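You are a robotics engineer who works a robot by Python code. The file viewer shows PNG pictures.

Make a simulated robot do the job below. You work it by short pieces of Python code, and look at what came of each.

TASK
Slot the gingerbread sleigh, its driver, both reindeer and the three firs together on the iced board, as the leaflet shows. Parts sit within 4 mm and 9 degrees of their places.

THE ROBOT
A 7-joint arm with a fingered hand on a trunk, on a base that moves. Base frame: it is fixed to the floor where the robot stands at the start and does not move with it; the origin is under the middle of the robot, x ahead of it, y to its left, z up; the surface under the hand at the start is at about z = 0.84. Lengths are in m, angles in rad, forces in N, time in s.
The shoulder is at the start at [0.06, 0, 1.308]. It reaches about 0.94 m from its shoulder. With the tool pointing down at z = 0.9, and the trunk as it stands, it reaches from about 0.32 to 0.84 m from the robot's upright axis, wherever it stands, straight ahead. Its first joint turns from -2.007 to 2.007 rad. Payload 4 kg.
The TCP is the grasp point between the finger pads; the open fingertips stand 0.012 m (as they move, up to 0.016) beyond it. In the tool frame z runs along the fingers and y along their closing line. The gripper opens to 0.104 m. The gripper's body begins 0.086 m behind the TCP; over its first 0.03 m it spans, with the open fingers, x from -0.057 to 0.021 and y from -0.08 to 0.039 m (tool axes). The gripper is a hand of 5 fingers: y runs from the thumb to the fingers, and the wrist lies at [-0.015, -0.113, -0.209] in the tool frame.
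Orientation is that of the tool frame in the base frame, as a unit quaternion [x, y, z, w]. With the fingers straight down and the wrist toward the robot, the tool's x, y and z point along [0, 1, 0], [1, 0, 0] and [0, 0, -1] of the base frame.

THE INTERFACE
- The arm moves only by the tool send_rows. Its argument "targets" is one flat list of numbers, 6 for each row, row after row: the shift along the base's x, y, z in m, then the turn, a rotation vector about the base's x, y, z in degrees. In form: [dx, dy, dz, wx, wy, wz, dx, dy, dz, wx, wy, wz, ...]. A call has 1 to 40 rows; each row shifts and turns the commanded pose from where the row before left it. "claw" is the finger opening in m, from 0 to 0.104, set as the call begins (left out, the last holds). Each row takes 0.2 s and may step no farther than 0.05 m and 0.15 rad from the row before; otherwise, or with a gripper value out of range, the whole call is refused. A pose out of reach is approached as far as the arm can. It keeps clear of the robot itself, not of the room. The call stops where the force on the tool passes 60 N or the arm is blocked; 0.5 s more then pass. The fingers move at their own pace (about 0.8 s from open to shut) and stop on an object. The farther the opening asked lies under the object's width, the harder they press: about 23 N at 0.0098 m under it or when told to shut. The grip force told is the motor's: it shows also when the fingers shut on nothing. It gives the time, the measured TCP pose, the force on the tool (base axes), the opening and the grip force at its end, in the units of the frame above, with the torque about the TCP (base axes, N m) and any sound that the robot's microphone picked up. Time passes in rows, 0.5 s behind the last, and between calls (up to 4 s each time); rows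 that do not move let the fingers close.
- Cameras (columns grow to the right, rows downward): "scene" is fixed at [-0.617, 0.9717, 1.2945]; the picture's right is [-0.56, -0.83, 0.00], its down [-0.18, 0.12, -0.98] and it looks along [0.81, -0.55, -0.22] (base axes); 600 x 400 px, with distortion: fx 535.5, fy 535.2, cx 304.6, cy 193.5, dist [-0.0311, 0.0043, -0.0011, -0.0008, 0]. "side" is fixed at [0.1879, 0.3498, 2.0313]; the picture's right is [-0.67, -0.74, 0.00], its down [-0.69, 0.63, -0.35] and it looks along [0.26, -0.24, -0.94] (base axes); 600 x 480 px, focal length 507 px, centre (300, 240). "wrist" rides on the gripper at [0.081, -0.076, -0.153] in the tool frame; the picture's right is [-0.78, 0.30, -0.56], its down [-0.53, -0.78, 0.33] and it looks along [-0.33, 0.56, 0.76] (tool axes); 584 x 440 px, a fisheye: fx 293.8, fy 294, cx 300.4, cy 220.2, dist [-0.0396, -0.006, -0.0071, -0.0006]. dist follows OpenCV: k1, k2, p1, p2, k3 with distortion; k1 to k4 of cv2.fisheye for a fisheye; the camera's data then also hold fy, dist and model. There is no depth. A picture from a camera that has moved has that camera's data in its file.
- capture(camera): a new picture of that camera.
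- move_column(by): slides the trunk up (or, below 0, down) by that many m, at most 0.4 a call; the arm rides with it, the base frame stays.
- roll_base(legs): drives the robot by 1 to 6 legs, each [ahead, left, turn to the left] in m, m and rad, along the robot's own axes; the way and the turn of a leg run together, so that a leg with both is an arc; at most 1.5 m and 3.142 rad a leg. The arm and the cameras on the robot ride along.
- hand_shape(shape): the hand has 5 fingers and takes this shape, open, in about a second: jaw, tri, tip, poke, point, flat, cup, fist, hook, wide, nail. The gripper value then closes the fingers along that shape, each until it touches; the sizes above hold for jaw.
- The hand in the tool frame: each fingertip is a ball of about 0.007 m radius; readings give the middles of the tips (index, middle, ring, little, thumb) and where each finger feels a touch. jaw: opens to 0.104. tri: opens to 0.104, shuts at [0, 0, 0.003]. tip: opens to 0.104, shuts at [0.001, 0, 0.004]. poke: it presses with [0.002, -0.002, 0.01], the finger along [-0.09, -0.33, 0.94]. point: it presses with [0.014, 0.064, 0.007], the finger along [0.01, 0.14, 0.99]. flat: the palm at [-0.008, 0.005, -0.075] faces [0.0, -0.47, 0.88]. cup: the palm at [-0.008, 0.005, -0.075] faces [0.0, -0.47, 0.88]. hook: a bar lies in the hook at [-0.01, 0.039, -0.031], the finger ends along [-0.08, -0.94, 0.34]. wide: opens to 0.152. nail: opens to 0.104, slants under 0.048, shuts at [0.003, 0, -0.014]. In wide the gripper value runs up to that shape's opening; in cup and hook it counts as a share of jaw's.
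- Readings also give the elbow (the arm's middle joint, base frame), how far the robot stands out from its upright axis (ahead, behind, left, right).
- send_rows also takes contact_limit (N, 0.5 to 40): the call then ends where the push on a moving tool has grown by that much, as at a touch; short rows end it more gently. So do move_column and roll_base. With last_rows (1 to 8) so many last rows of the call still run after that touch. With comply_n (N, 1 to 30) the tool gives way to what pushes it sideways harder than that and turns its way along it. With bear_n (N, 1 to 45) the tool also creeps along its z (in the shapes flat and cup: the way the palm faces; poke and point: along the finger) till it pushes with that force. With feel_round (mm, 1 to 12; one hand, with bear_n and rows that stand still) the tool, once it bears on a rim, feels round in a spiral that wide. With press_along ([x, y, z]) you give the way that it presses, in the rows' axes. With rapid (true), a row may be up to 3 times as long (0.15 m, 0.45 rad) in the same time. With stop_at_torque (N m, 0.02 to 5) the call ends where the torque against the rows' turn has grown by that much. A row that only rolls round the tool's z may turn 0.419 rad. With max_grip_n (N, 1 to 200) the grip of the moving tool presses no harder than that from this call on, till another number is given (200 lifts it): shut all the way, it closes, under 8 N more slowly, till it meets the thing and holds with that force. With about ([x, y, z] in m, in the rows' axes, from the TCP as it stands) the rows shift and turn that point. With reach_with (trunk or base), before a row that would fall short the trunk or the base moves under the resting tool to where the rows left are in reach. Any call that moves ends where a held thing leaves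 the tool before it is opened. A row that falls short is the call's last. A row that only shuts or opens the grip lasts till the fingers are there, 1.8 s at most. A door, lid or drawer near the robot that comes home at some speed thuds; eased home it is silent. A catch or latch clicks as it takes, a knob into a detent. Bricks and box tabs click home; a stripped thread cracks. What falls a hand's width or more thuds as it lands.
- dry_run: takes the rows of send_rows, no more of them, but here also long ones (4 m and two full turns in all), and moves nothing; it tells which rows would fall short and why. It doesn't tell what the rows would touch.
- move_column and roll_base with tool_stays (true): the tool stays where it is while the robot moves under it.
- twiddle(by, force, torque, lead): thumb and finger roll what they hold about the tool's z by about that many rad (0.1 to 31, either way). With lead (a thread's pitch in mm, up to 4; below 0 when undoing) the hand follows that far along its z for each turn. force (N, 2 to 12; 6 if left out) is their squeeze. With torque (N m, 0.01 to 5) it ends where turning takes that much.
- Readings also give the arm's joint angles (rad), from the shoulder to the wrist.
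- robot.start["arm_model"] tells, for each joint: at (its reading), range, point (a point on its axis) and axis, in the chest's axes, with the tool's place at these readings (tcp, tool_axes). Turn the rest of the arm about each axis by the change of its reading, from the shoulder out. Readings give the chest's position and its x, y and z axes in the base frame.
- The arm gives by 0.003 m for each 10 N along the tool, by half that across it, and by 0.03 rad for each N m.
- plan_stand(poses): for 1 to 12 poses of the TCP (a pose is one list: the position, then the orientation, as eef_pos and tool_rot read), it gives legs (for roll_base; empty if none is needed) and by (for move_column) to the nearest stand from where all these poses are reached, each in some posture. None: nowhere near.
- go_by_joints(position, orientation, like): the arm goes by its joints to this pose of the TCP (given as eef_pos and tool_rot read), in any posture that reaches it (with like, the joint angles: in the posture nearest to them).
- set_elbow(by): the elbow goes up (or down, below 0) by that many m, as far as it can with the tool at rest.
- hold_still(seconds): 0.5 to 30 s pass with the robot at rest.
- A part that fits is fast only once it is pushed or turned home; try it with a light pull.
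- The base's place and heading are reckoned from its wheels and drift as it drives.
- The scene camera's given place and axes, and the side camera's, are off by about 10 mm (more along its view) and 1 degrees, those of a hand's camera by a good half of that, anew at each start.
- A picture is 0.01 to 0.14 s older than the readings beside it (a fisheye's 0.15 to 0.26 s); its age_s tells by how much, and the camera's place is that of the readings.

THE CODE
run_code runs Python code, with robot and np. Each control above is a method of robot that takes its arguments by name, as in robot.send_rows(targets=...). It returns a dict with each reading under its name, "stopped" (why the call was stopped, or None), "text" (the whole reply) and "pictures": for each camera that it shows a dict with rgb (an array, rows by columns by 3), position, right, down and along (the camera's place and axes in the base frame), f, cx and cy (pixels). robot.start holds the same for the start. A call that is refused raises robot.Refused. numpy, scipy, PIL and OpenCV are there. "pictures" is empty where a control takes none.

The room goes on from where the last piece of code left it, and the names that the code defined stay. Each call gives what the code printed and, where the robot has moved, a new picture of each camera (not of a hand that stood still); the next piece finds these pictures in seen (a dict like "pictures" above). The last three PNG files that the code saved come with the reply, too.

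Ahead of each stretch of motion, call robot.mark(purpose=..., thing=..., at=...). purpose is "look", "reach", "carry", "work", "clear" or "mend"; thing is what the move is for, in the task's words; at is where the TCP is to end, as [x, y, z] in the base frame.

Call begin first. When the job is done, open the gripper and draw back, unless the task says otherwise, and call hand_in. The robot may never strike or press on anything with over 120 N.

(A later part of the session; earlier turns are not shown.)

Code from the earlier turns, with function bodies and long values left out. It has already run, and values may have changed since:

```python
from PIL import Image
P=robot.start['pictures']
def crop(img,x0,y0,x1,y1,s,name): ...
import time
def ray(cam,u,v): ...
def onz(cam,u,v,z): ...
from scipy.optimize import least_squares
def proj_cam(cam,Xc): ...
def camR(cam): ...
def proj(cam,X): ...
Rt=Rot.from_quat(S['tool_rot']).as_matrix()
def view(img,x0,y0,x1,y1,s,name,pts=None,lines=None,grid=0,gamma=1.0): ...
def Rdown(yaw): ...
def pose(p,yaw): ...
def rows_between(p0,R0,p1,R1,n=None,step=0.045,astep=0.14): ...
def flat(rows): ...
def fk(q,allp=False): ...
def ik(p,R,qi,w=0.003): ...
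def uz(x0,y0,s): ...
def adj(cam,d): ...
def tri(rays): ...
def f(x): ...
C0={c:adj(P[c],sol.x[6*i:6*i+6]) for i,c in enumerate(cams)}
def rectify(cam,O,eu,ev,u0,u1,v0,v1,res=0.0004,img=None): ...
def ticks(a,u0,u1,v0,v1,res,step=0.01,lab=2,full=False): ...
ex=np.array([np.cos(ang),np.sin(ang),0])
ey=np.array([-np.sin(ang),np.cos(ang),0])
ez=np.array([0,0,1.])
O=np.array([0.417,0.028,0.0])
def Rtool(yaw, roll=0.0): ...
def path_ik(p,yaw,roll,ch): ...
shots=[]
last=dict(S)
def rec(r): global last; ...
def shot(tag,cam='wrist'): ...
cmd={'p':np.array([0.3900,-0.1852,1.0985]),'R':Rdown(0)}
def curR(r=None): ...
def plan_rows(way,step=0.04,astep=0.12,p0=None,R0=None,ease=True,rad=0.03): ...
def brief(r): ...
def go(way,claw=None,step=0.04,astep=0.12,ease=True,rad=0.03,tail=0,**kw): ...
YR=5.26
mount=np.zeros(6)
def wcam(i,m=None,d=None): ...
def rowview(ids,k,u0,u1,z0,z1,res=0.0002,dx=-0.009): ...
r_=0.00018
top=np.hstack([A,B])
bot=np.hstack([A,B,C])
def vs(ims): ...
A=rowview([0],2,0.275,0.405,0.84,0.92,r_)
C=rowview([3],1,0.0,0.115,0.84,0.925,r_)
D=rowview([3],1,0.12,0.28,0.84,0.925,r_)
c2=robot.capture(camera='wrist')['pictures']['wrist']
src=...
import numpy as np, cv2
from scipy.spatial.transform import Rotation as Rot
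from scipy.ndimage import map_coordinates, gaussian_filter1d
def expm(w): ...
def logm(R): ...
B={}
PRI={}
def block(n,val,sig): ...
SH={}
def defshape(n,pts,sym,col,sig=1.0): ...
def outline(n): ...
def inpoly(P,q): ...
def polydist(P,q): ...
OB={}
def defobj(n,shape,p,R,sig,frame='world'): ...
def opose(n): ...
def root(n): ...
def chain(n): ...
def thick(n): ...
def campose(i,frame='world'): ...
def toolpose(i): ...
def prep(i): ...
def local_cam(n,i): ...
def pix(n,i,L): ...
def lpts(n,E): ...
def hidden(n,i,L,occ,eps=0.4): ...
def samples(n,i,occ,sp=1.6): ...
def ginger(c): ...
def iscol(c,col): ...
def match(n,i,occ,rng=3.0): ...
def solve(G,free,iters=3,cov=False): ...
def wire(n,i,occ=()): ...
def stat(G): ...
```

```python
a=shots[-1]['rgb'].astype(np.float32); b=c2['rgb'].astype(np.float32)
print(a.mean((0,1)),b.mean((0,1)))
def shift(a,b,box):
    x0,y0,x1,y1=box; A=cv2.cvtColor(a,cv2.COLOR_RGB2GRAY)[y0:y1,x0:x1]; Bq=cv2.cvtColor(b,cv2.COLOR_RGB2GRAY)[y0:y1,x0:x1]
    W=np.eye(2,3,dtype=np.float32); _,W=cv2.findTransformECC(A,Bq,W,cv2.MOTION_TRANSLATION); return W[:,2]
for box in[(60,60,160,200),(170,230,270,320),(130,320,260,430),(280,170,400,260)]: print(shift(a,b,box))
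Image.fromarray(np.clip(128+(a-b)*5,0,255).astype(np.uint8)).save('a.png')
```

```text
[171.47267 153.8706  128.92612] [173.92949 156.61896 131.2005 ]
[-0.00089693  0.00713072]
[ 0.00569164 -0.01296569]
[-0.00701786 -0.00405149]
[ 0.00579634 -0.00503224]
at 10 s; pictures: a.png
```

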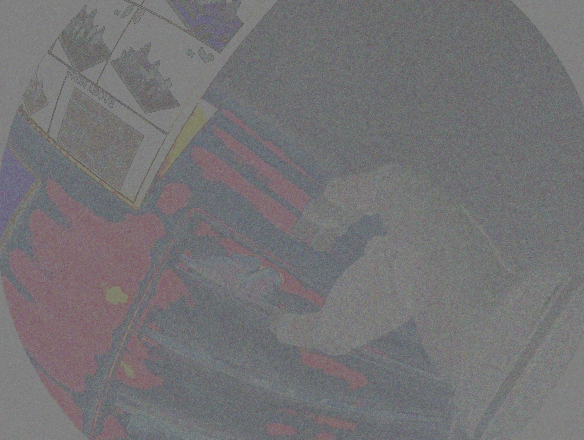

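```python
CT_p=np.array([0.0804,-0.0764,-0.1534]); CT_R=Rot.from_matrix([curR(s['read']).T@camR(s) for s in shots]).mean().as_matrix()
block('mount',np.zeros(6),[0.004]*3+[0.007]*3); block('T',[8.],[1.]); block('ice',[1.5,0.3,2.5,0.5],[0.5,0.2,0.7,0.3]); block('bias',[0.],[0.3])
def tree(s): return [(46*s,0),(27*s,39.5*s),(35*s,39.7*s),(17*s,73.5*s),(24*s,73.7*s)]
def lower(s,tab,top,sb,hw): return [(tab,0),(tab,11)]+[(x,y+11) for x,y in tree(s)]+[(hw,top),(6,top),(4.6,top-2),(4.6,sb)]
def upper(s,st): return [(4.6,st),(4.6,2),(6,0)]+tree(s)+[(0,107.5*s)]
defshape('Llo',lower(1,24,100.5,54,11.5),1,'green'); defshape('Mlo',lower(.83,20,82,46,12),1,'green'); defshape('Slo',lower(.665,16,66,38,11),1,'green')
defshape('Lup',upper(1,46),1,'green'); defshape('Mup',upper(.83,36),1,'green'); defshape('Sup',upper(.665,28),1,'green')
def tslot(c,top,bot): return [(c+6,top),(c+4.6,top-2),(c+4.6,bot),(c-4.6,bot),(c-4.6,top-2),(c-6,top)]
defshape('side',[(-60,0),(60,0),(60,11),(76,23),(80,50),(68,53),(60,46)]+tslot(45,46,28)+tslot(0,46,28)+tslot(-45,46,28)+[(-58,46),(-65,68),(-80,68),(-74,26),(-60,11)],0,'red')
def bslot(c,top): return [(c-6,0),(c-4.6,2),(c-4.6,top),(c+4.6,top),(c+4.6,2),(c+6,0)]
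defshape('blue',bslot(30,15)+[(45,0),(45,33),(22,36),(0,49)],1,'blue')
defshape('leg',[(0,17),(9,0),(22,0),(21,27),(15,51),(6,51),(4.6,49),(4.6,36)],1,'brown')
defshape('man',[(4.6,14),(4.6,2),(6,0),(18,0),(15,38),(25,40),(29,48),(9,51),(14,62),(12,73),(0,79)],1,'brown',1.5)
defshape('body',bslot(-24,12)+bslot(24,12)+[(39,0),(44,20),(45,39),(59,39),(62,45),(48,57),(40.5,58),(39.5,56),(39.5,47),(30.5,47),(30.5,56),(29,58),(23,58),(20,27),(-37,27),(-45,33),(-42,0)],0,'brown',1.5)
ZF=0.845
def Ryaw(a): # part axes u,w,v for a part whose w axis has this heading
    a=np.radians(a); return np.array([[np.sin(a),np.cos(a),0],[-np.cos(a),np.sin(a),0],[0,0,1.]])
defshape('none',[(1,0),(1,1)],1,'wood')
defobj('rack','none',[O[0],O[1],ZF],Ryaw(YR),[0.005,0.005,0.003,0.001,0.001,0.01])
def inrack(n,shape,k,u):
    defobj(n,shape,[u/1000,0.085*k-0.005,0],np.eye(3),[0.003,0.001,0.00005,0.04,0.002,0.005],'rack')
for n,sh,k,u in [('Llo','Llo',4,55.5),('Lup','Lup',4,176),('Mup','Mup',3,48),('sideB','side',3,192),('Mlo','Mlo',3,340),('sideA','side',2,90),('man','man',2,229),('bodyA','body',2,335),('blue','blue',1,57),('Slo','Slo',1,161),('leg2','leg',1,244),('bodyB','body',1,345),('Sup','Sup',1,463),('leg1','leg',0,33),('leg3','leg',0,323),('leg4','leg',0,494)]: inrack(n,sh,k,u)
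defshape('rail',[(262,0),(262,8)],1,'wood'); block('th:rail',[5.],[1.])
rails=[]
for k in range(5):
    for sgn in(-1,1):
        n='rail%d%s'%(k,'f' if sgn<0 else 'b'); defobj(n,'rail',[0.263,0.085*k-0.005+sgn*0.0072,0],np.eye(3),[0.002,0.001,1e-5,1e-5,1e-5,1e-5],'rack'); rails.append(n)
def parts(): return [n for n in OB if SH[OB[n]['shape']]['col'] in('green','red','blue','yellow','brown')]
def addshot(i):
    s=shots[i]; new='R0' not in s; prep(i)
    if new and s['cam']=='wrist':
        R=s['R0']@CT_R.T; d=0.5*(np.array(s['read']['eef_pos'])+R@CT_p-s['position'])
        block('shot%d'%i,np.r_[d,0,0,0],[0.0005]*3+[0.001]*3)
for i in range(len(shots)): addshot(i)
for i in(0,1): PRI['shot%d'%i]=(PRI['shot%d'%i][0],np.array([0.003,0.003,0.0005,0.001,0.001,0.006]))
def inview(n,i,maxd=0.65):
    P_=outline(OB[n]['shape']); L=np.array([[0,0,P_[:,1].max()/2]]); c,C=local_cam(n,i); uv=pix(n,i,L)[0]
    return (shots[i]['cam']!='wrist' or np.linalg.norm(c)<maxd*1000) and ((L-c)@C)[0,2]>0 and -30<uv[0]<614 and -30<uv[1]<470
def near(n,i,cands,d=0.2):
    p=opose(n)[0]
    if root(n)=='tool': a,A=toolpose(i); p=a+A@p
    return [m for m in cands if root(m)=='tool' or m.startswith('rail') and abs(((opose(m)[0]-p)@ex))<0.02 or not m.startswith('rail') and np.linalg.norm(opose(m)[0]-p)<d]
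def matchall(ns,ids,rng,occ=None):
    occ=parts()+rails if occ is None else occ; G=[]
    for i in ids:
        for n in ns:
            if inview(n,i):
                q=match(n,i,near(n,i,occ),rng)
                if q: G.append(q)
    return G
def overlay(i,ns,box,s,name,G=None,gamma=1.0):
    L=[l for n in ns for l in wire(n,i)]
    a=view(shots[i]['rgb'],*box,s,None,None,L,gamma=gamma)
    for q in (G or []):
        if q.get('i')==i and 'tgt' in q:
            for t,r in zip(q['tgt'],q['res']()):
                cv2.circle(a,(int(round((t[0]-box[0])*s+(s-1)/2)),int(round((t[1]-box[1])*s+(s-1)/2))),1,(255,255,0) if abs(r)<1.5 else (0,0,255),-1)
    if name: Image.fromarray(a).save(name)
    return a
t0=time.time()
ns=['Llo','Lup','Mup','sideB','Mlo','sideA','blue','Slo','Sup']; ids=[0,3,4,5,6]
for it,rng in enumerate([5,4,3,2.5]):
    G=matchall(ns,ids,rng)
    fr=['mount','po:rack']+['shot%d'%i for i in ids]+['po:'+n for n in ns]
    if it>=2: fr+=['T','ice','bias']+['sh:'+OB[n]['shape'] for n in ns]
    solve(G,fr,3); print(it,time.time()-t0,np.mean(np.abs(np.concatenate([q['res']()*q['sig'] for q in G]))))
print(stat(G)); print(B['mount'].round(4),B['T'],B['ice'],B['bias'],B['po:rack'].round(4))
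overlay(4,ns,(80,60,340,330),5,'a.png',G); overlay(6,ns,(110,220,330,440),5,'b.png',G)
```

```text
0 2.470919132232666 0.6462660020060149
1 5.191487073898315 0.5839296139270829
2 10.529066801071167 0.24347954953499593
3 15.408251523971558 0.24249113479428389
Llo@0:85/134 0.10 Lup@0:89/148 0.12 Mup@0:76/113 0.11 sideB@0:108/146 0.35 Mlo@0:68/107 0.17 sideA@0:107/148 0.31 blue@0:63/76 0.08 Slo@0:57/90 0.11 Sup@0:53/70 0.11 Llo@3:83/150 0.14 Lup@3:101/152 0.11 Mup@3:94/121 0.10 sideB@3:101/148 0.37 Mlo@3:41/57 0.13 sideA@3:125/164 0.25 blue@3:71/88 0.10 Slo@3:51/84 0.12 Llo@4:136/196 0.10 Lup@4:140/180 0.14 Mup@4:113/145 0.10 sideB@4:89/121 0.22 Mlo@4:7/10 0.20 sideA@4:164/208 0.23 blue@4:46/56 0.12 Slo@4:32/50 0.25 Sup@4:26/37 0.20 Llo@5:188/236 0.13 Lup@5:27/38 0.11 Mup@5:120/159 0.23 sideB@5:90/109 0.18 sideA@5:84/178 0.30 blue@5:55/100 0.18 Slo@5:41/79 0.24 Llo@6:167/260 0.20 Mup@6:69/131 0.20 sideB@6:79/164 0.20 Mlo@6:47/83 0.14 sideA@6:59/115 0.27
[-0.0018  0.0004 -0.0007  0.0052 -0.0001 -0.0038] [6.34832739] [ 2.28852409 -0.16039309  2.5         0.5       ] [0.17245322] [-0.0011 -0.0004  0.0004 -0.0004  0.0001  0.0062]
at 10 s; pictures: a.png, b.png
```

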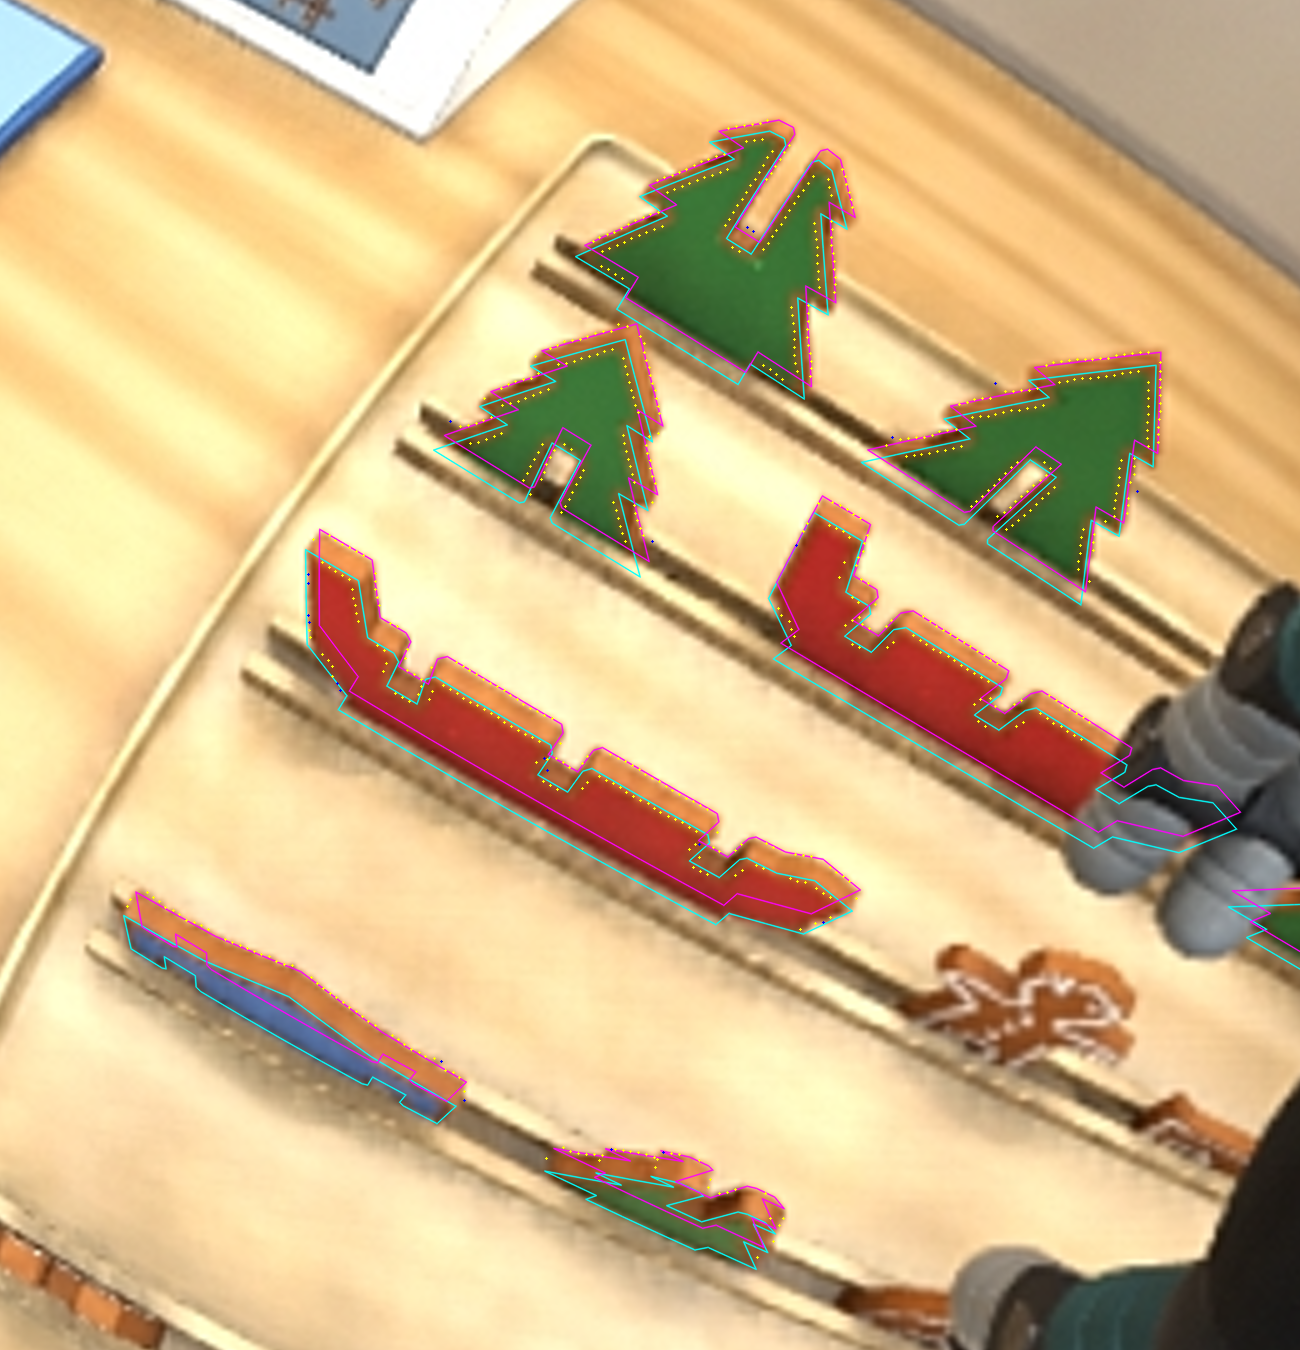

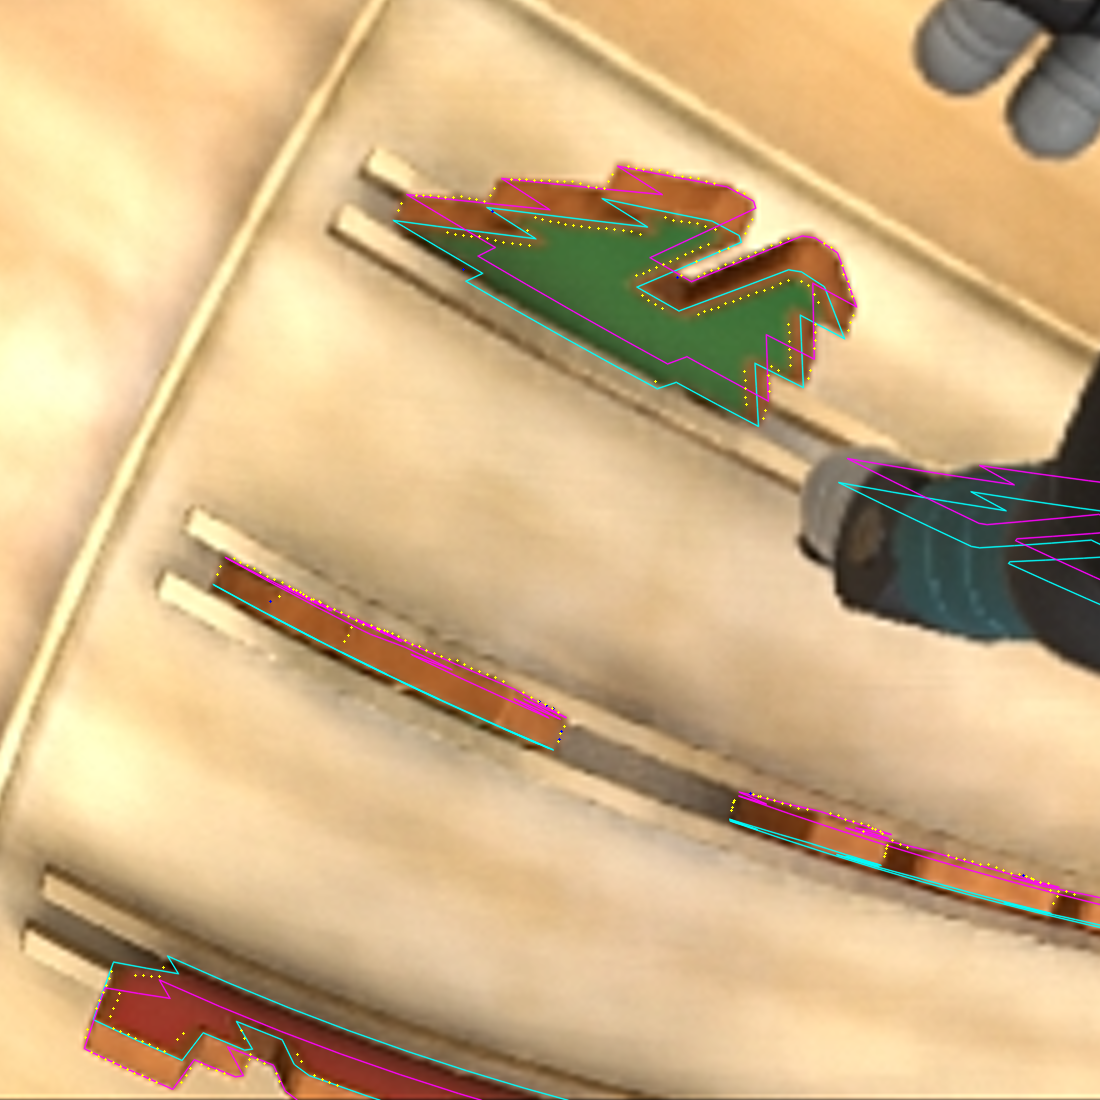

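```python
src=open('vis.py').read()
src=src.replace("""                E.append([k,t,w,0]);E2.append([k,t+0.01,w,0]);K.append(0)
                if graz>0.2 and col in('green','red','blue','yellow','brown'):
                    kk=2 if col=='brown' else 1
                    E.append([k,t,sg,kk]);E2.append([k,t+0.01,sg,kk]);K.append(kk)""",
"""                if facing[k] or not full: E.append([k,t,w,0]);E2.append([k,t+0.01,w,0]);K.append(0)
                if graz>0.15 and col in('green','red','blue','yellow','brown'):
                    kk=2 if col=='brown' else 1
                    E.append([k,t,sg,0 if full else kk]);E2.append([k,t+0.01,sg,0 if full else kk]);K.append(kk)""")
src=src.replace("    graz=abs(c[1])/np.linalg.norm(c)\n","    graz=abs(c[1])/np.linalg.norm(c); full=col in('red','blue','yellow')\n")
src=src.replace("ins=(K==1)|(K==2)\n","ins=E[:,3]>0\n")
src=src.replace("Ei[:,3]=2 if col=='brown' else 1;","Ei[:,3]=2 if col=='brown' else 0 if full else 1;")
src=src.replace("wd[K==3]=5\n","wd[K==3]=5\n    out=(K==1)&full&~facing[k]; wd[out]=5; K=np.where(out,4,K)\n")
src=src.replace("""            sc[m]=np.maximum(g[m]@np.array(w,float),0)""","""            sc[m]=np.maximum(g[m]@np.array(w,float),0)
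            m=K==4; val[m]=iscol(cin[m],col)&~iscol(cout[m],col)""")
src=src.replace("sil=((K==0)|(K==3))*1.0","sil=((K==0)|(K==3)|(K==4))*1.0")
src=src.replace("B={}; PRI={}","B=globals().get('B',{}); PRI=globals().get('PRI',{})").replace("SH={}","SH=globals().get('SH',{})").replace("OB={}","OB=globals().get('OB',{})")
open('vis.py','w').write(src); exec(src)
def tipfit(i,j,a0,a1,uv0=None):
    s=shots[i]; p,R=campose(i,'tool'); X=np.array(s['read']['fingertips'][j]); c=proj_cam(s,(X-p)@R)[0] if uv0 is None else np.array(uv0); r=0.0068/np.linalg.norm(X-p)*294
    for it in range(3):
        an=np.radians(np.linspace(a0,a1,30)); d=np.c_[np.cos(an),np.sin(an)]; ts=r+np.arange(-4,4.1,0.25); q=c+d[:,None]*ts[None,:,None]
        pr=cv2.remap(s['fl'],q[...,0].astype(np.float32),q[...,1].astype(np.float32),cv2.INTER_CUBIC)
        g=np.linalg.norm(gaussian_filter1d(pr,2,axis=1,order=1),axis=2); pts=c+d*ts[g.argmax(1)][:,None]
        so=least_squares(lambda x:np.r_[np.linalg.norm(pts-x[:2],axis=1)-x[2]],np.r_[c,r],loss='soft_l1',f_scale=0.2); c=so.x[:2]; r=so.x[2]
    return c,r/294*np.linalg.norm(X-p),proj_cam(s,(X-p)@R)[0]
for j,a0,a1 in[(0,50,200),(1,40,200)]: print(j,tipfit(6,j,a0,a1))
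ids=[0,3,4,5,6]
for it,rng in enumerate([3,2.5,2]):
    G=matchall(ns,ids,rng)
    fr=['mount','po:rack']+['shot%d'%i for i in ids]+['po:'+n for n in ns]+['T','ice','bias']+['sh:'+OB[n]['shape'] for n in ns]
    sd_=solve(G,fr,3,cov=True)
print(stat(G)); print(B['mount'].round(4),sd_['mount'].round(4),B['T'],B['ice'],B['bias'],B['po:rack'].round(4))
for i in ids: print(i,(B['shot%d'%i]*1000).round(2))
for n in ns: print(n,opose(n)[0].round(4),(B['po:'+n][:3]*1000).round(2),np.degrees(B['po:'+n][3:]).round(2))
for n in('Llo','Lup','Mlo','Mup','side'): print(n,B['sh:'+n].reshape(-1,2).round(1).tolist())
for j,a0,a1 in[(0,50,200),(1,40,200)]: print(j,tipfit(6,j,a0,a1))
```

```text
0 (array([301.66638671, 229.33253641]), np.float64(0.006577683748412805), array([302.76721657, 231.00556855]))
1 (array([320.43914202, 241.80730043]), np.float64(0.007036413007377239), array([321.41713284, 243.8437806 ]))
Llo@0:83/135 0.10 Lup@0:88/145 0.12 Mup@0:72/114 0.11 sideB@0:103/123 0.15 Mlo@0:67/111 0.13 sideA@0:111/122 0.10 blue@0:59/68 0.17 Slo@0:57/89 0.12 Sup@0:57/74 0.15 Llo@3:83/151 0.11 Lup@3:98/152 0.09 Mup@3:90/117 0.11 sideB@3:101/122 0.11 Mlo@3:41/58 0.12 sideA@3:130/142 0.12 blue@3:75/77 0.11 Slo@3:49/83 0.11 Llo@4:134/192 0.10 Lup@4:139/178 0.15 Mup@4:111/140 0.14 sideB@4:81/105 0.11 Mlo@4:7/10 0.10 sideA@4:166/179 0.13 blue@4:83/99 0.08 Slo@4:45/91 0.21 Sup@4:28/38 0.20 Llo@5:189/239 0.16 Lup@5:28/39 0.16 Mup@5:118/154 0.16 sideB@5:95/107 0.19 sideA@5:84/84 0.34 blue@5:53/54 0.16 Slo@5:42/79 0.32 Llo@6:167/263 0.10 Mup@6:68/129 0.18 sideB@6:86/86 0.25 Mlo@6:47/84 0.13 sideA@6:42/75 0.19
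[-0.0011  0.0004 -0.0008  0.0053 -0.0009 -0.0042] [0.0029 0.0031 0.0027 0.0016 0.0016 0.0019] [6.91418984] [ 2.40533483 -0.25550693  2.5         0.5       ] [0.14254729] [-0.0009 -0.0002  0.0001  0.      0.0003  0.0059]
0 [-0.88  1.15  0.8   0.6  -0.93  0.28]
3 [-0.91  0.18 -0.9  -0.47  0.27  0.18]
4 [ 1.3   0.24 -0.79  0.76 -0.36  1.18]
5 [ 0.62  0.72 -0.12 -0.48  0.45 -0.06]
6 [-0.6  -0.04 -0.21 -0.47  0.47 -1.18]
Llo [0.756  0.0067 0.8451] [-0.4   0.52 -0.  ] [0.4  0.02 0.03]
Lup [ 0.7676 -0.1134  0.845 ] [-0.23  0.32 -0.  ] [0.04 0.02 0.01]
Mup [0.6707 0.0065 0.8451] [-0.95  0.57 -0.02] [ 0.61  0.07 -0.21]
sideB [ 0.6852 -0.1392  0.8451] [1.47 0.78 0.03] [0.36 0.06 0.17]
Mlo [ 0.6997 -0.2854  0.845 ] [ 0.39  0.99 -0.01] [ 0.74 -0.02  0.01]
sideA [ 0.5895 -0.044   0.8451] [-0.58 -0.13  0.02] [ 0.44 -0.    0.02]
blue [ 0.5009 -0.019   0.8451] [-1.17 -0.88 -0.  ] [ 1.1  -0.01  0.09]
Slo [ 0.5107 -0.1236  0.845 ] [-0.14 -1.35 -0.01] [ 0.17  0.01 -0.01]
Sup [ 0.5408 -0.4255  0.845 ] [ 1.28 -0.82  0.  ] [0.31 0.02 0.05]
Llo [[24.6, -0.0], [24.2, 12.1], [45.7, 11.5], [24.6, 49.6], [35.5, 50.1], [15.7, 83.7], [24.5, 84.0], [11.0, 99.9], [6.0, 100.4], [4.5, 98.6], [4.5, 54.7]]
Lup [[5.0, 45.7], [4.8, 2.0], [6.0, 0.0], [46.4, 0.0], [24.6, 38.3], [35.2, 39.4], [15.7, 72.7], [24.1, 73.8], [-0.0, 107.9]]
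Mlo [[20.0, -0.0], [20.0, 11.0], [37.4, 10.6], [20.6, 42.8], [28.7, 43.2], [12.9, 71.3], [20.5, 72.2], [12.1, 81.9], [6.1, 81.8], [4.1, 80.0], [4.8, 45.7]]
Mup [[4.9, 35.2], [4.5, 1.9], [6.0, 0.0], [37.6, 0.0], [19.7, 31.2], [29.1, 31.4], [12.0, 59.7], [19.9, 59.8], [0.0, 89.5]]
side [[-60.8, -0.0], [60.0, 0.0], [59.9, 11.1], [75.9, 23.2], [80.1, 50.3], [67.4, 53.4], [59.5, 47.3], [51.0, 46.7], [50.2, 44.0], [50.4, 28.3], [39.5, 28.5], [41.1, 44.5], [39.9, 47.3], [6.0, 47.3], [5.3, 44.0], [5.3, 28.4], [-6.3, 28.5], [-4.9, 44.1], [-4.7, 47.2], [-39.0, 47.1], [-40.3, 44.2], [-39.6, 28.4], [-52.0, 28.2], [-49.0, 45.2], [-51.0, 47.0], [-59.9, 46.6], [-64.6, 69.5], [-79.7, 69.2], [-72.8, 27.1], [-59.7, 11.3]]
0 (array([301.69408  , 229.2971334]), np.float64(0.0066041841466405035), array([301.98633056, 230.94369883]))
1 (array([320.46208872, 241.77726936]), np.float64(0.007045693619935038), array([320.65356705, 243.79004901]))
at 10 s; pictures: none, as the robot has not moved
```

```python
def tipgroup(i,j,c,sig=0.8):
    X=np.array(shots[i]['read']['fingertips'][j])
    def res():
        p,R=campose(i,'tool'); return (proj_cam(shots[i],(X-p)@R)[0]-c)/sig
    return dict(res=res,deps=['mount'],robust=False)
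TG=[tipgroup(6,j,tipfit(6,j,a0,a1)[0]) for j,a0,a1 in[(0,50,200),(1,40,200)]]
PRI['mount']=(np.zeros(6),np.array([0.004,0.004,0.006,0.008,0.008,0.008]))
sd_=solve(G+TG,fr,4,cov=True)
print(B['mount'].round(4),sd_['mount'].round(4),[q['res']().round(2) for q in TG])
print(opose('Llo')[0].round(4),opose('rack')[0].round(4),toolpose(6)[0].round(4),last['eef_pos'],cmd['p'])
p,R=campose(6,'tool')
def tl(X): return proj_cam(shots[6],(np.array(X)-p)@R)
L=[]
for z,c in((-0.03,(255,255,0)),(-0.04,(0,255,255)),(-0.05,(255,0,255))): L.append((tl([[-0.025,y,z] for y in np.linspace(-0.02,0.04,7)]),c))
L.append((tl([[-0.025,0,z] for z in np.linspace(-0.06,-0.02,5)]),(255,0,0)))
view(shots[6]['rgb'],260,160,440,350,6,'a.png',tl(shots[6]['read']['fingertips']),L,gamma=0.6)
h=proj(C0['scene'],[0.744,0,1.04])[0].astype(int); view(seen['scene']['rgb'],h[0]-35,h[1]-45,h[0]+35,h[1]+35,10,'b.png',gamma=0.6)
```

```text
[-0.001   0.0016 -0.0013  0.0051 -0.0008 -0.004 ] [0.0005 0.0005 0.0029 0.0016 0.0015 0.0018] [array([ 0.09, -0.2 ]), array([-0.08,  0.28])]
[0.7548 0.006  0.8452] [0.4156 0.0283 0.8452] [ 0.7425 -0.0019  0.9937] [0.7437, -0.0007, 0.9928] [ 0.745 -0.003  0.995]
at 10 s; pictures: a.png, b.png
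```

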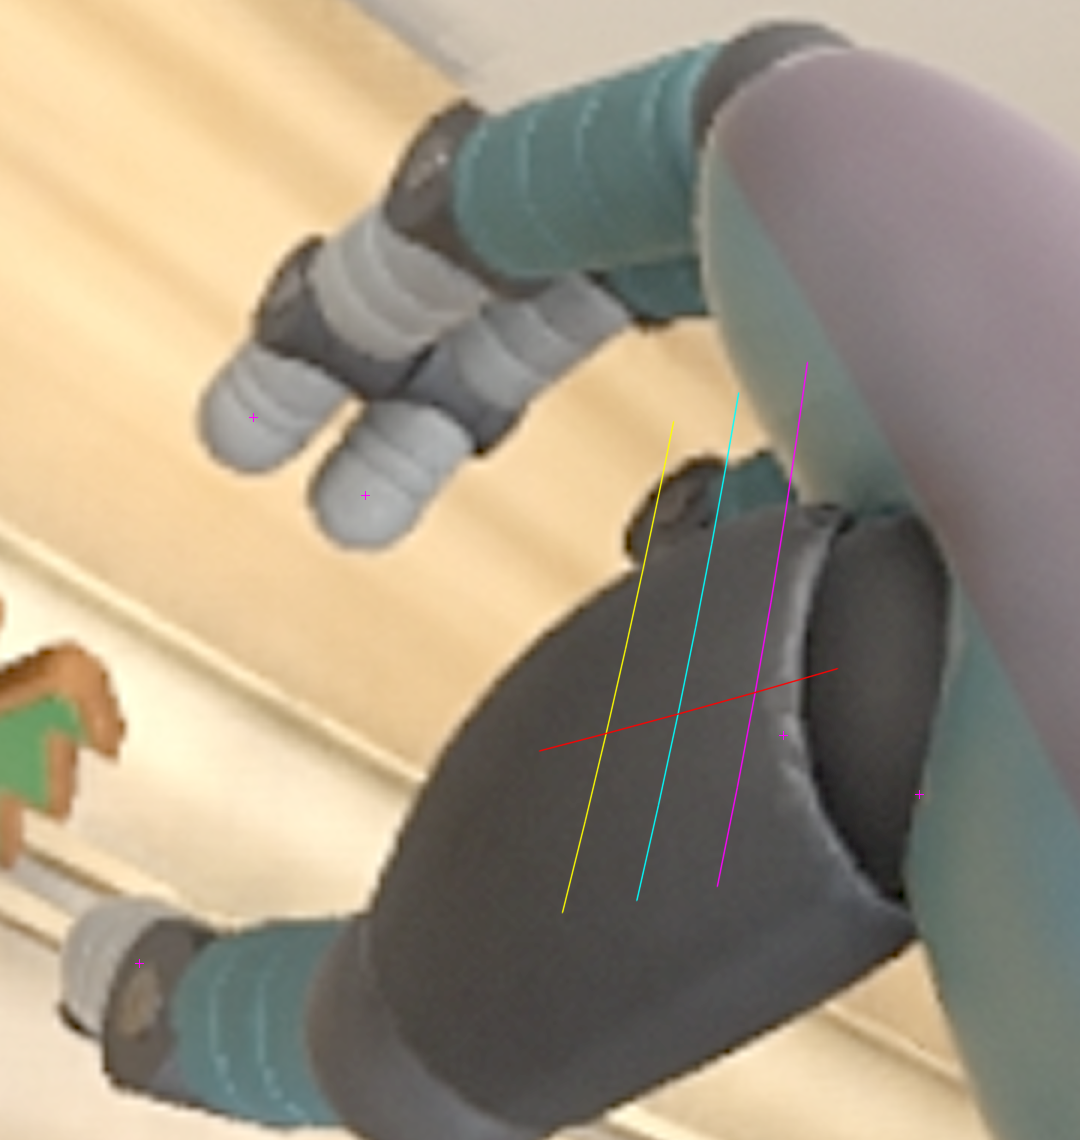

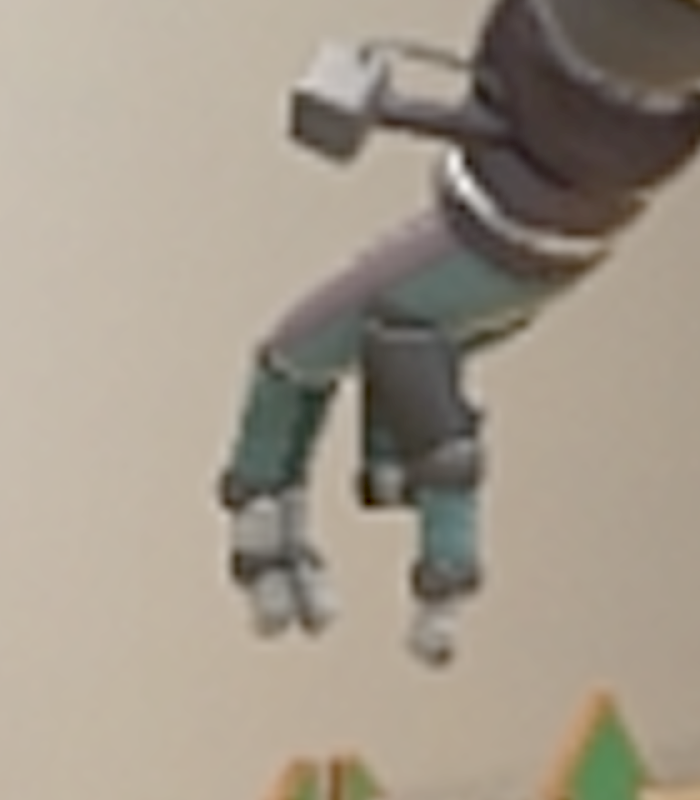

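```python
YR=5.26+np.degrees(B['po:rack'][5]); print(YR)
cmd['p']=np.array([0.7428,-0.0016,0.9935])
def grasp_pose(n,u,v,roll=0.,dy=0.0005):
    """TCP such that the middle of the pinch (tool z=+4 mm) lies at part point (u,v) mm"""
    p,R=opose(n); Rg=Rtool(YR,roll); X=p+R@np.array([u,0,v])/1000
    return X-Rg@np.array([0,-dy,0.004]),Rg
def wshot(tag):
    i=shot(tag); addshot(i); return i
g,Rg=grasp_pose('Llo',11,45); print(g)
robot.mark(purpose='reach',thing='big fir, lower half',at=list(g))
go([(g+[0,0,0.055],Rg),(g+[0,0,0.03],Rg)],claw=0.032,step=0.025)
i=wshot('Llo_above')
def refit(ids,ns,shape=False,rngs=(3,2),extra=(),free=()):
    for rng in rngs:
        G=matchall(ns,ids,rng)
        fr=['shot%d'%i for i in ids]+['po:'+n for n in ns if n in free]+(['sh:'+OB[n]['shape'] for n in ns] if shape else [])
        solve(G+list(extra),fr,3)
    return G
G1=refit([i],['Llo','Mup','sideB']); print(stat(G1),B['shot%d'%i].round(4),toolpose(i)[0].round(4),cmd['p'].round(4))
a=overlay(i,['Llo'],(180,170,400,380),5,'a.png',G1)
```

```text
5.579074497866277
[ 0.75610065 -0.00491402  0.89416324]
t 11.1 pos [0.757, -0.0044, 0.924] err [ 0.9  0.5 -0.2] rot err [-0.08  0.08  0.01] F [-0.1, 0.3, -0.4] T [0.01, -0.04, -0.01] gap 0.0298 grip 0.0 | stopped: None
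     ["joints allow a turn about the tool's z of: [0.524, -1.222]"]
Llo@7:36/303 0.39 Mup@7:14/174 0.45 sideB@7:62/100 0.60 [-0.0007  0.0005  0.0001  0.0001  0.001  -0.0014] [ 0.7553 -0.004   0.9254] [ 0.7561 -0.0049  0.9242]
at 11 s; pictures: scene, wrist, side, a.png
```

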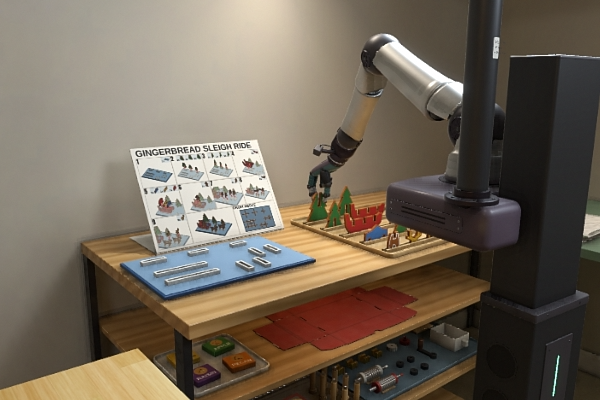

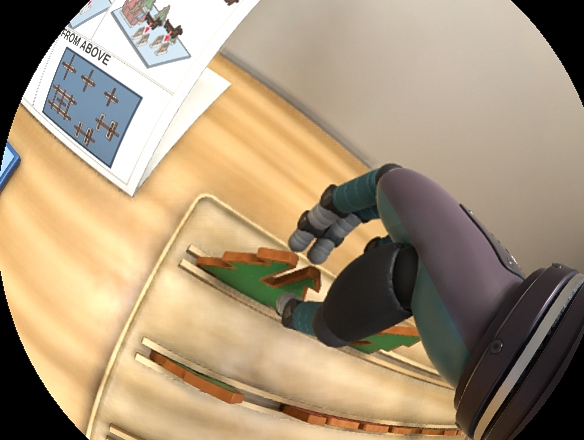

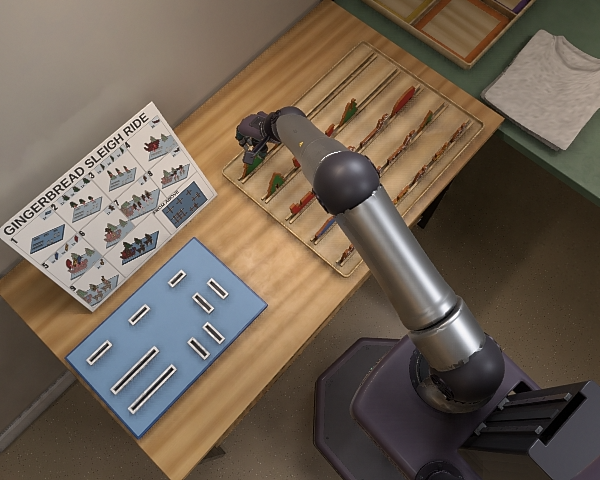

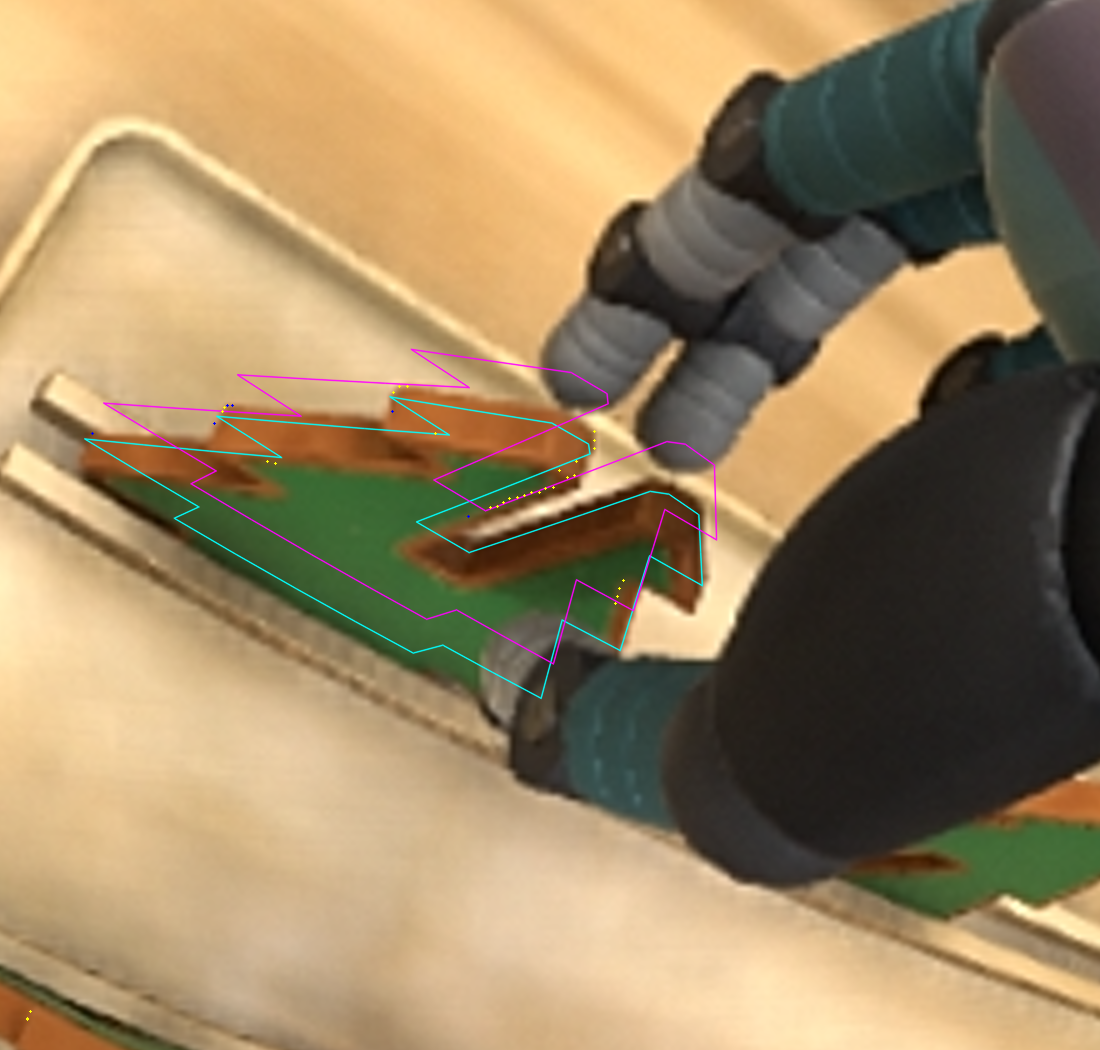

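```python
j=wshot('Llo_above2')
a=shots[7]['fl']; b=shots[j]['fl']
for box in[(60,60,160,170),(170,230,270,320),(130,320,260,430),(280,170,400,260)]: print(shift(a,b,box))
print(shots[7]['position'],shots[j]['position'],shots[7]['age_s'],shots[j]['age_s'])
overlay(j,['Llo','Mup','Lup','sideB'],(130,170,460,440),4,'a.png')
```

```text
[-0.00507182 -0.0116282 ]
[-0.00897976  0.00101516]
[-0.01139966 -0.00840087]
[-0.00192514  0.00241421]
[0.6725 0.0683 1.0788] [0.6725 0.0683 1.0788] 0.241 0.241
at 11 s; pictures: a.png
```

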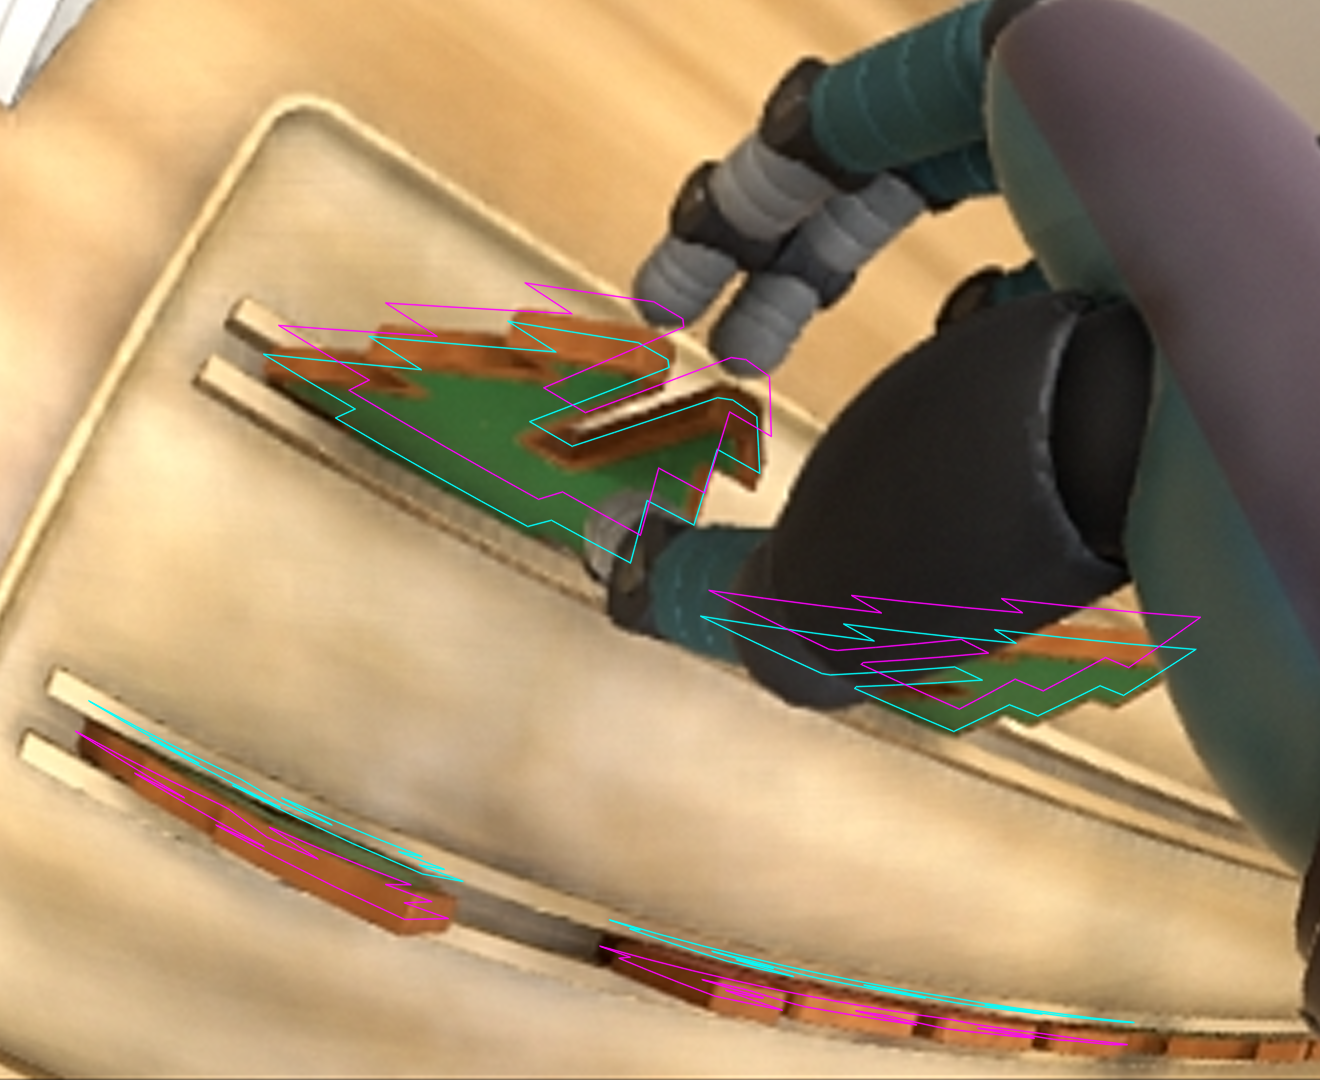

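```python
r=rec(robot.hold_still(seconds=0.5)); brief(r)
j=wshot('Llo_above3')
a=shots[7]['fl']; b=shots[j]['fl']
for box in[(60,60,160,170),(170,230,270,320),(130,320,260,430),(280,170,400,260)]: print(shift(a,b,box))
print(shots[7]['position'],shots[j]['position'],shots[7]['age_s'],shots[j]['age_s'],r['fingertips'])
overlay(j,['Llo','Mup','Lup','sideB'],(130,170,460,440),3,'a.png')
```

```text
t 11.6 pos [0.7572, -0.0042, 0.9238] err [ 1.1  0.7 -0.4] rot err [-0.08  0.08  0.01] F [0.7, 0.2, 0.5] T [0.02, 0.01, -0.01] gap 0.031 grip 0.0 | stopped: None
     ['mean force: [-0.04, -0.01, -0.08]']
[-0.4844077 -3.2452917]
[ 0.2304129 -1.3906393]
[-0.16923521  0.37965727]
[ 0.5531896 -1.2118229]
[0.6725 0.0683 1.0788] [0.6726 0.0685 1.0786] 0.241 0.25 [[0.0087, 0.0228, 0.0038], [-0.0087, 0.0226, 0.0037], [-0.0247, -0.0072, -0.0555], [-0.0358, -0.0086, -0.0631], [0.0004, -0.0244, 0.0031]]
at 12 s; pictures: scene, wrist, side, a.png
```

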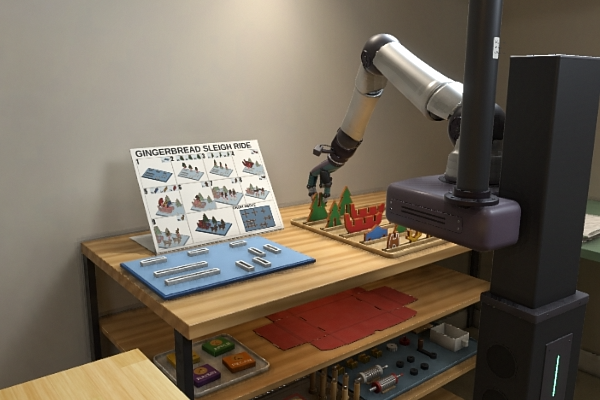

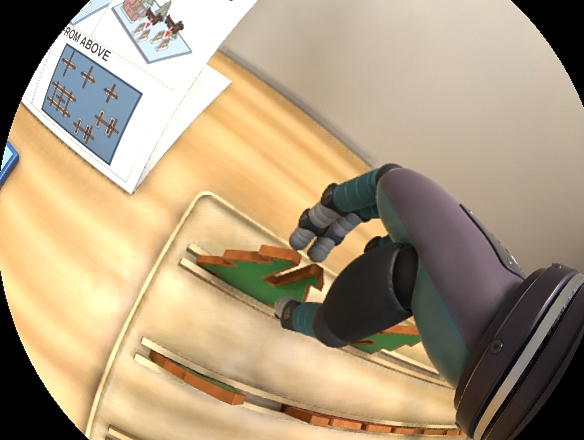

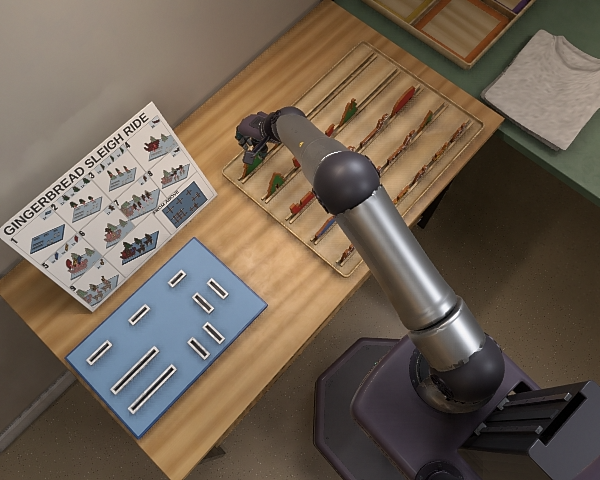

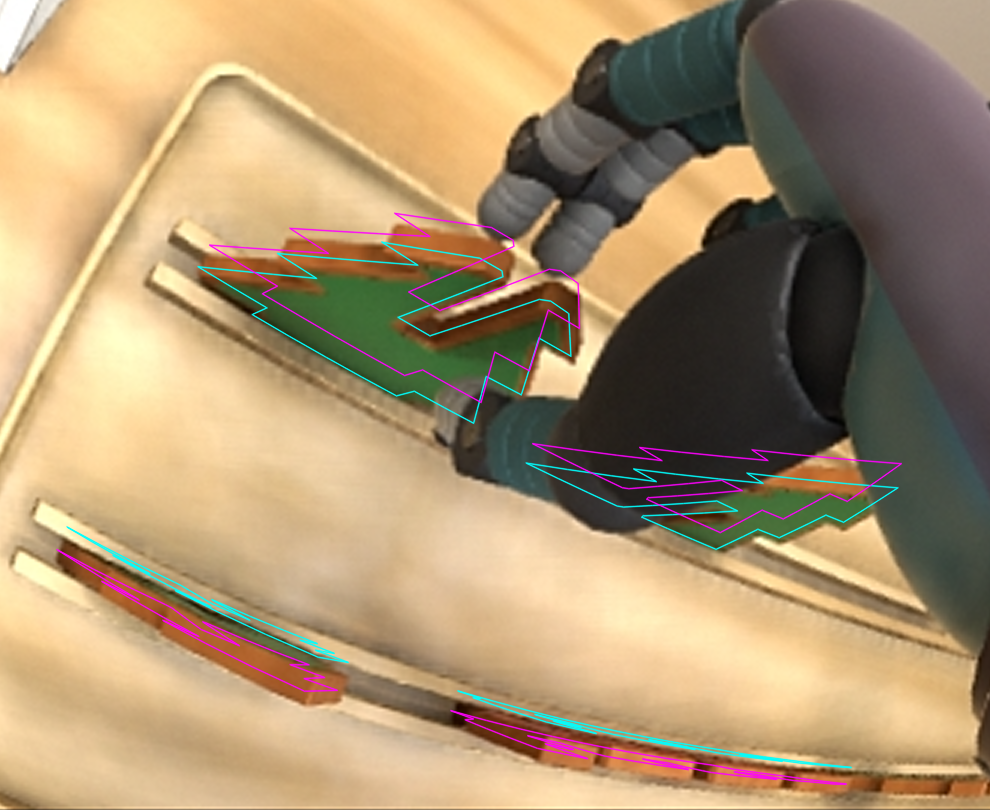

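```python
dirv=np.array([0.355,0.182,-0.1035]); dirv/=np.linalg.norm(dirv)
for i in(4,5,6):
    m=np.r_[-0.004*dirv,0,0,0]; PRI['shot%d'%i]=(m,np.array([0.002,0.0012,0.001,0.001,0.001,0.0015])); B['shot%d'%i]+=m
PRI['shot3']=(PRI['shot3'][0],np.array([0.002,0.002,0.003,0.002,0.002,0.002]))
for i in(0,3): B['shot%d'%i][:3]+=-0.004*dirv
B['po:rack'][:3]+=OB['rack']['R'].T@(-0.004*dirv)
ids=[0,3,4,5,6,9]
for it,rng in enumerate([4,3,2.5,2]):
    G=matchall(ns,ids,rng)
    fr=['mount','po:rack']+['shot%d'%i for i in ids]+['po:'+n for n in ns]+['T','ice','bias']+['sh:'+OB[n]['shape'] for n in ns]
    sd_=solve(G+TG,fr,3,cov=True)
print(stat([q for q in G if q['i'] in(6,9)])); print(B['mount'].round(4),sd_['mount'].round(4),B['T'],B['ice'],B['bias'],B['po:rack'].round(4))
for i in ids: print(i,(B['shot%d'%i]*1000).round(2))
YR=5.26+np.degrees(B['po:rack'][5]); print(YR)
print(opose('Llo')[0].round(4),np.degrees(B['po:Llo'][3:]).round(2),toolpose(9)[0].round(4),cmd['p'].round(4)); print(grasp_pose('Llo',11,45)[0])
overlay(9,['Llo','Mup','Lup','sideB'],(130,170,460,440),3,'a.png',G)
```

```text
Llo@6:169/268 0.12 Mup@6:70/134 0.23 sideB@6:87/87 0.28 Mlo@6:46/83 0.16 sideA@6:47/76 0.19 Llo@9:251/306 0.14 Lup@9:56/92 0.14 Mup@9:92/177 0.24 sideB@9:86/88 0.26 Mlo@9:44/78 0.22
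[-0.0008  0.0022  0.0005  0.0077 -0.001  -0.004 ] [0.0005 0.0006 0.0029 0.002  0.0017 0.0025] [6.80352835] [ 2.30003808 -0.11763372  2.5         0.5       ] [0.17938248] [ 0.001  -0.0031  0.0001  0.0003  0.0005  0.0063]
0 [-2.46  0.41  0.72  0.46 -0.61 -0.51]
3 [-2.8  -0.99 -1.1  -0.25  0.03 -0.42]
4 [-0.59 -0.87 -0.43  0.42  0.31  0.81]
5 [-1.87 -0.57  0.65 -0.53  0.68 -0.13]
6 [-3.37 -1.25  1.28  0.15  0.62 -1.96]
9 [ 0.33 -0.37 -0.84 -0.42 -1.16  0.83]
5.623733991463708
[0.7532 0.0044 0.8452] [ 0.36  0.04 -0.03] [ 0.7571 -0.0045  0.9245] [ 0.7561 -0.0049  0.9242]
[ 0.75449661 -0.00660881  0.89416184]
at 12 s; pictures: a.png
```

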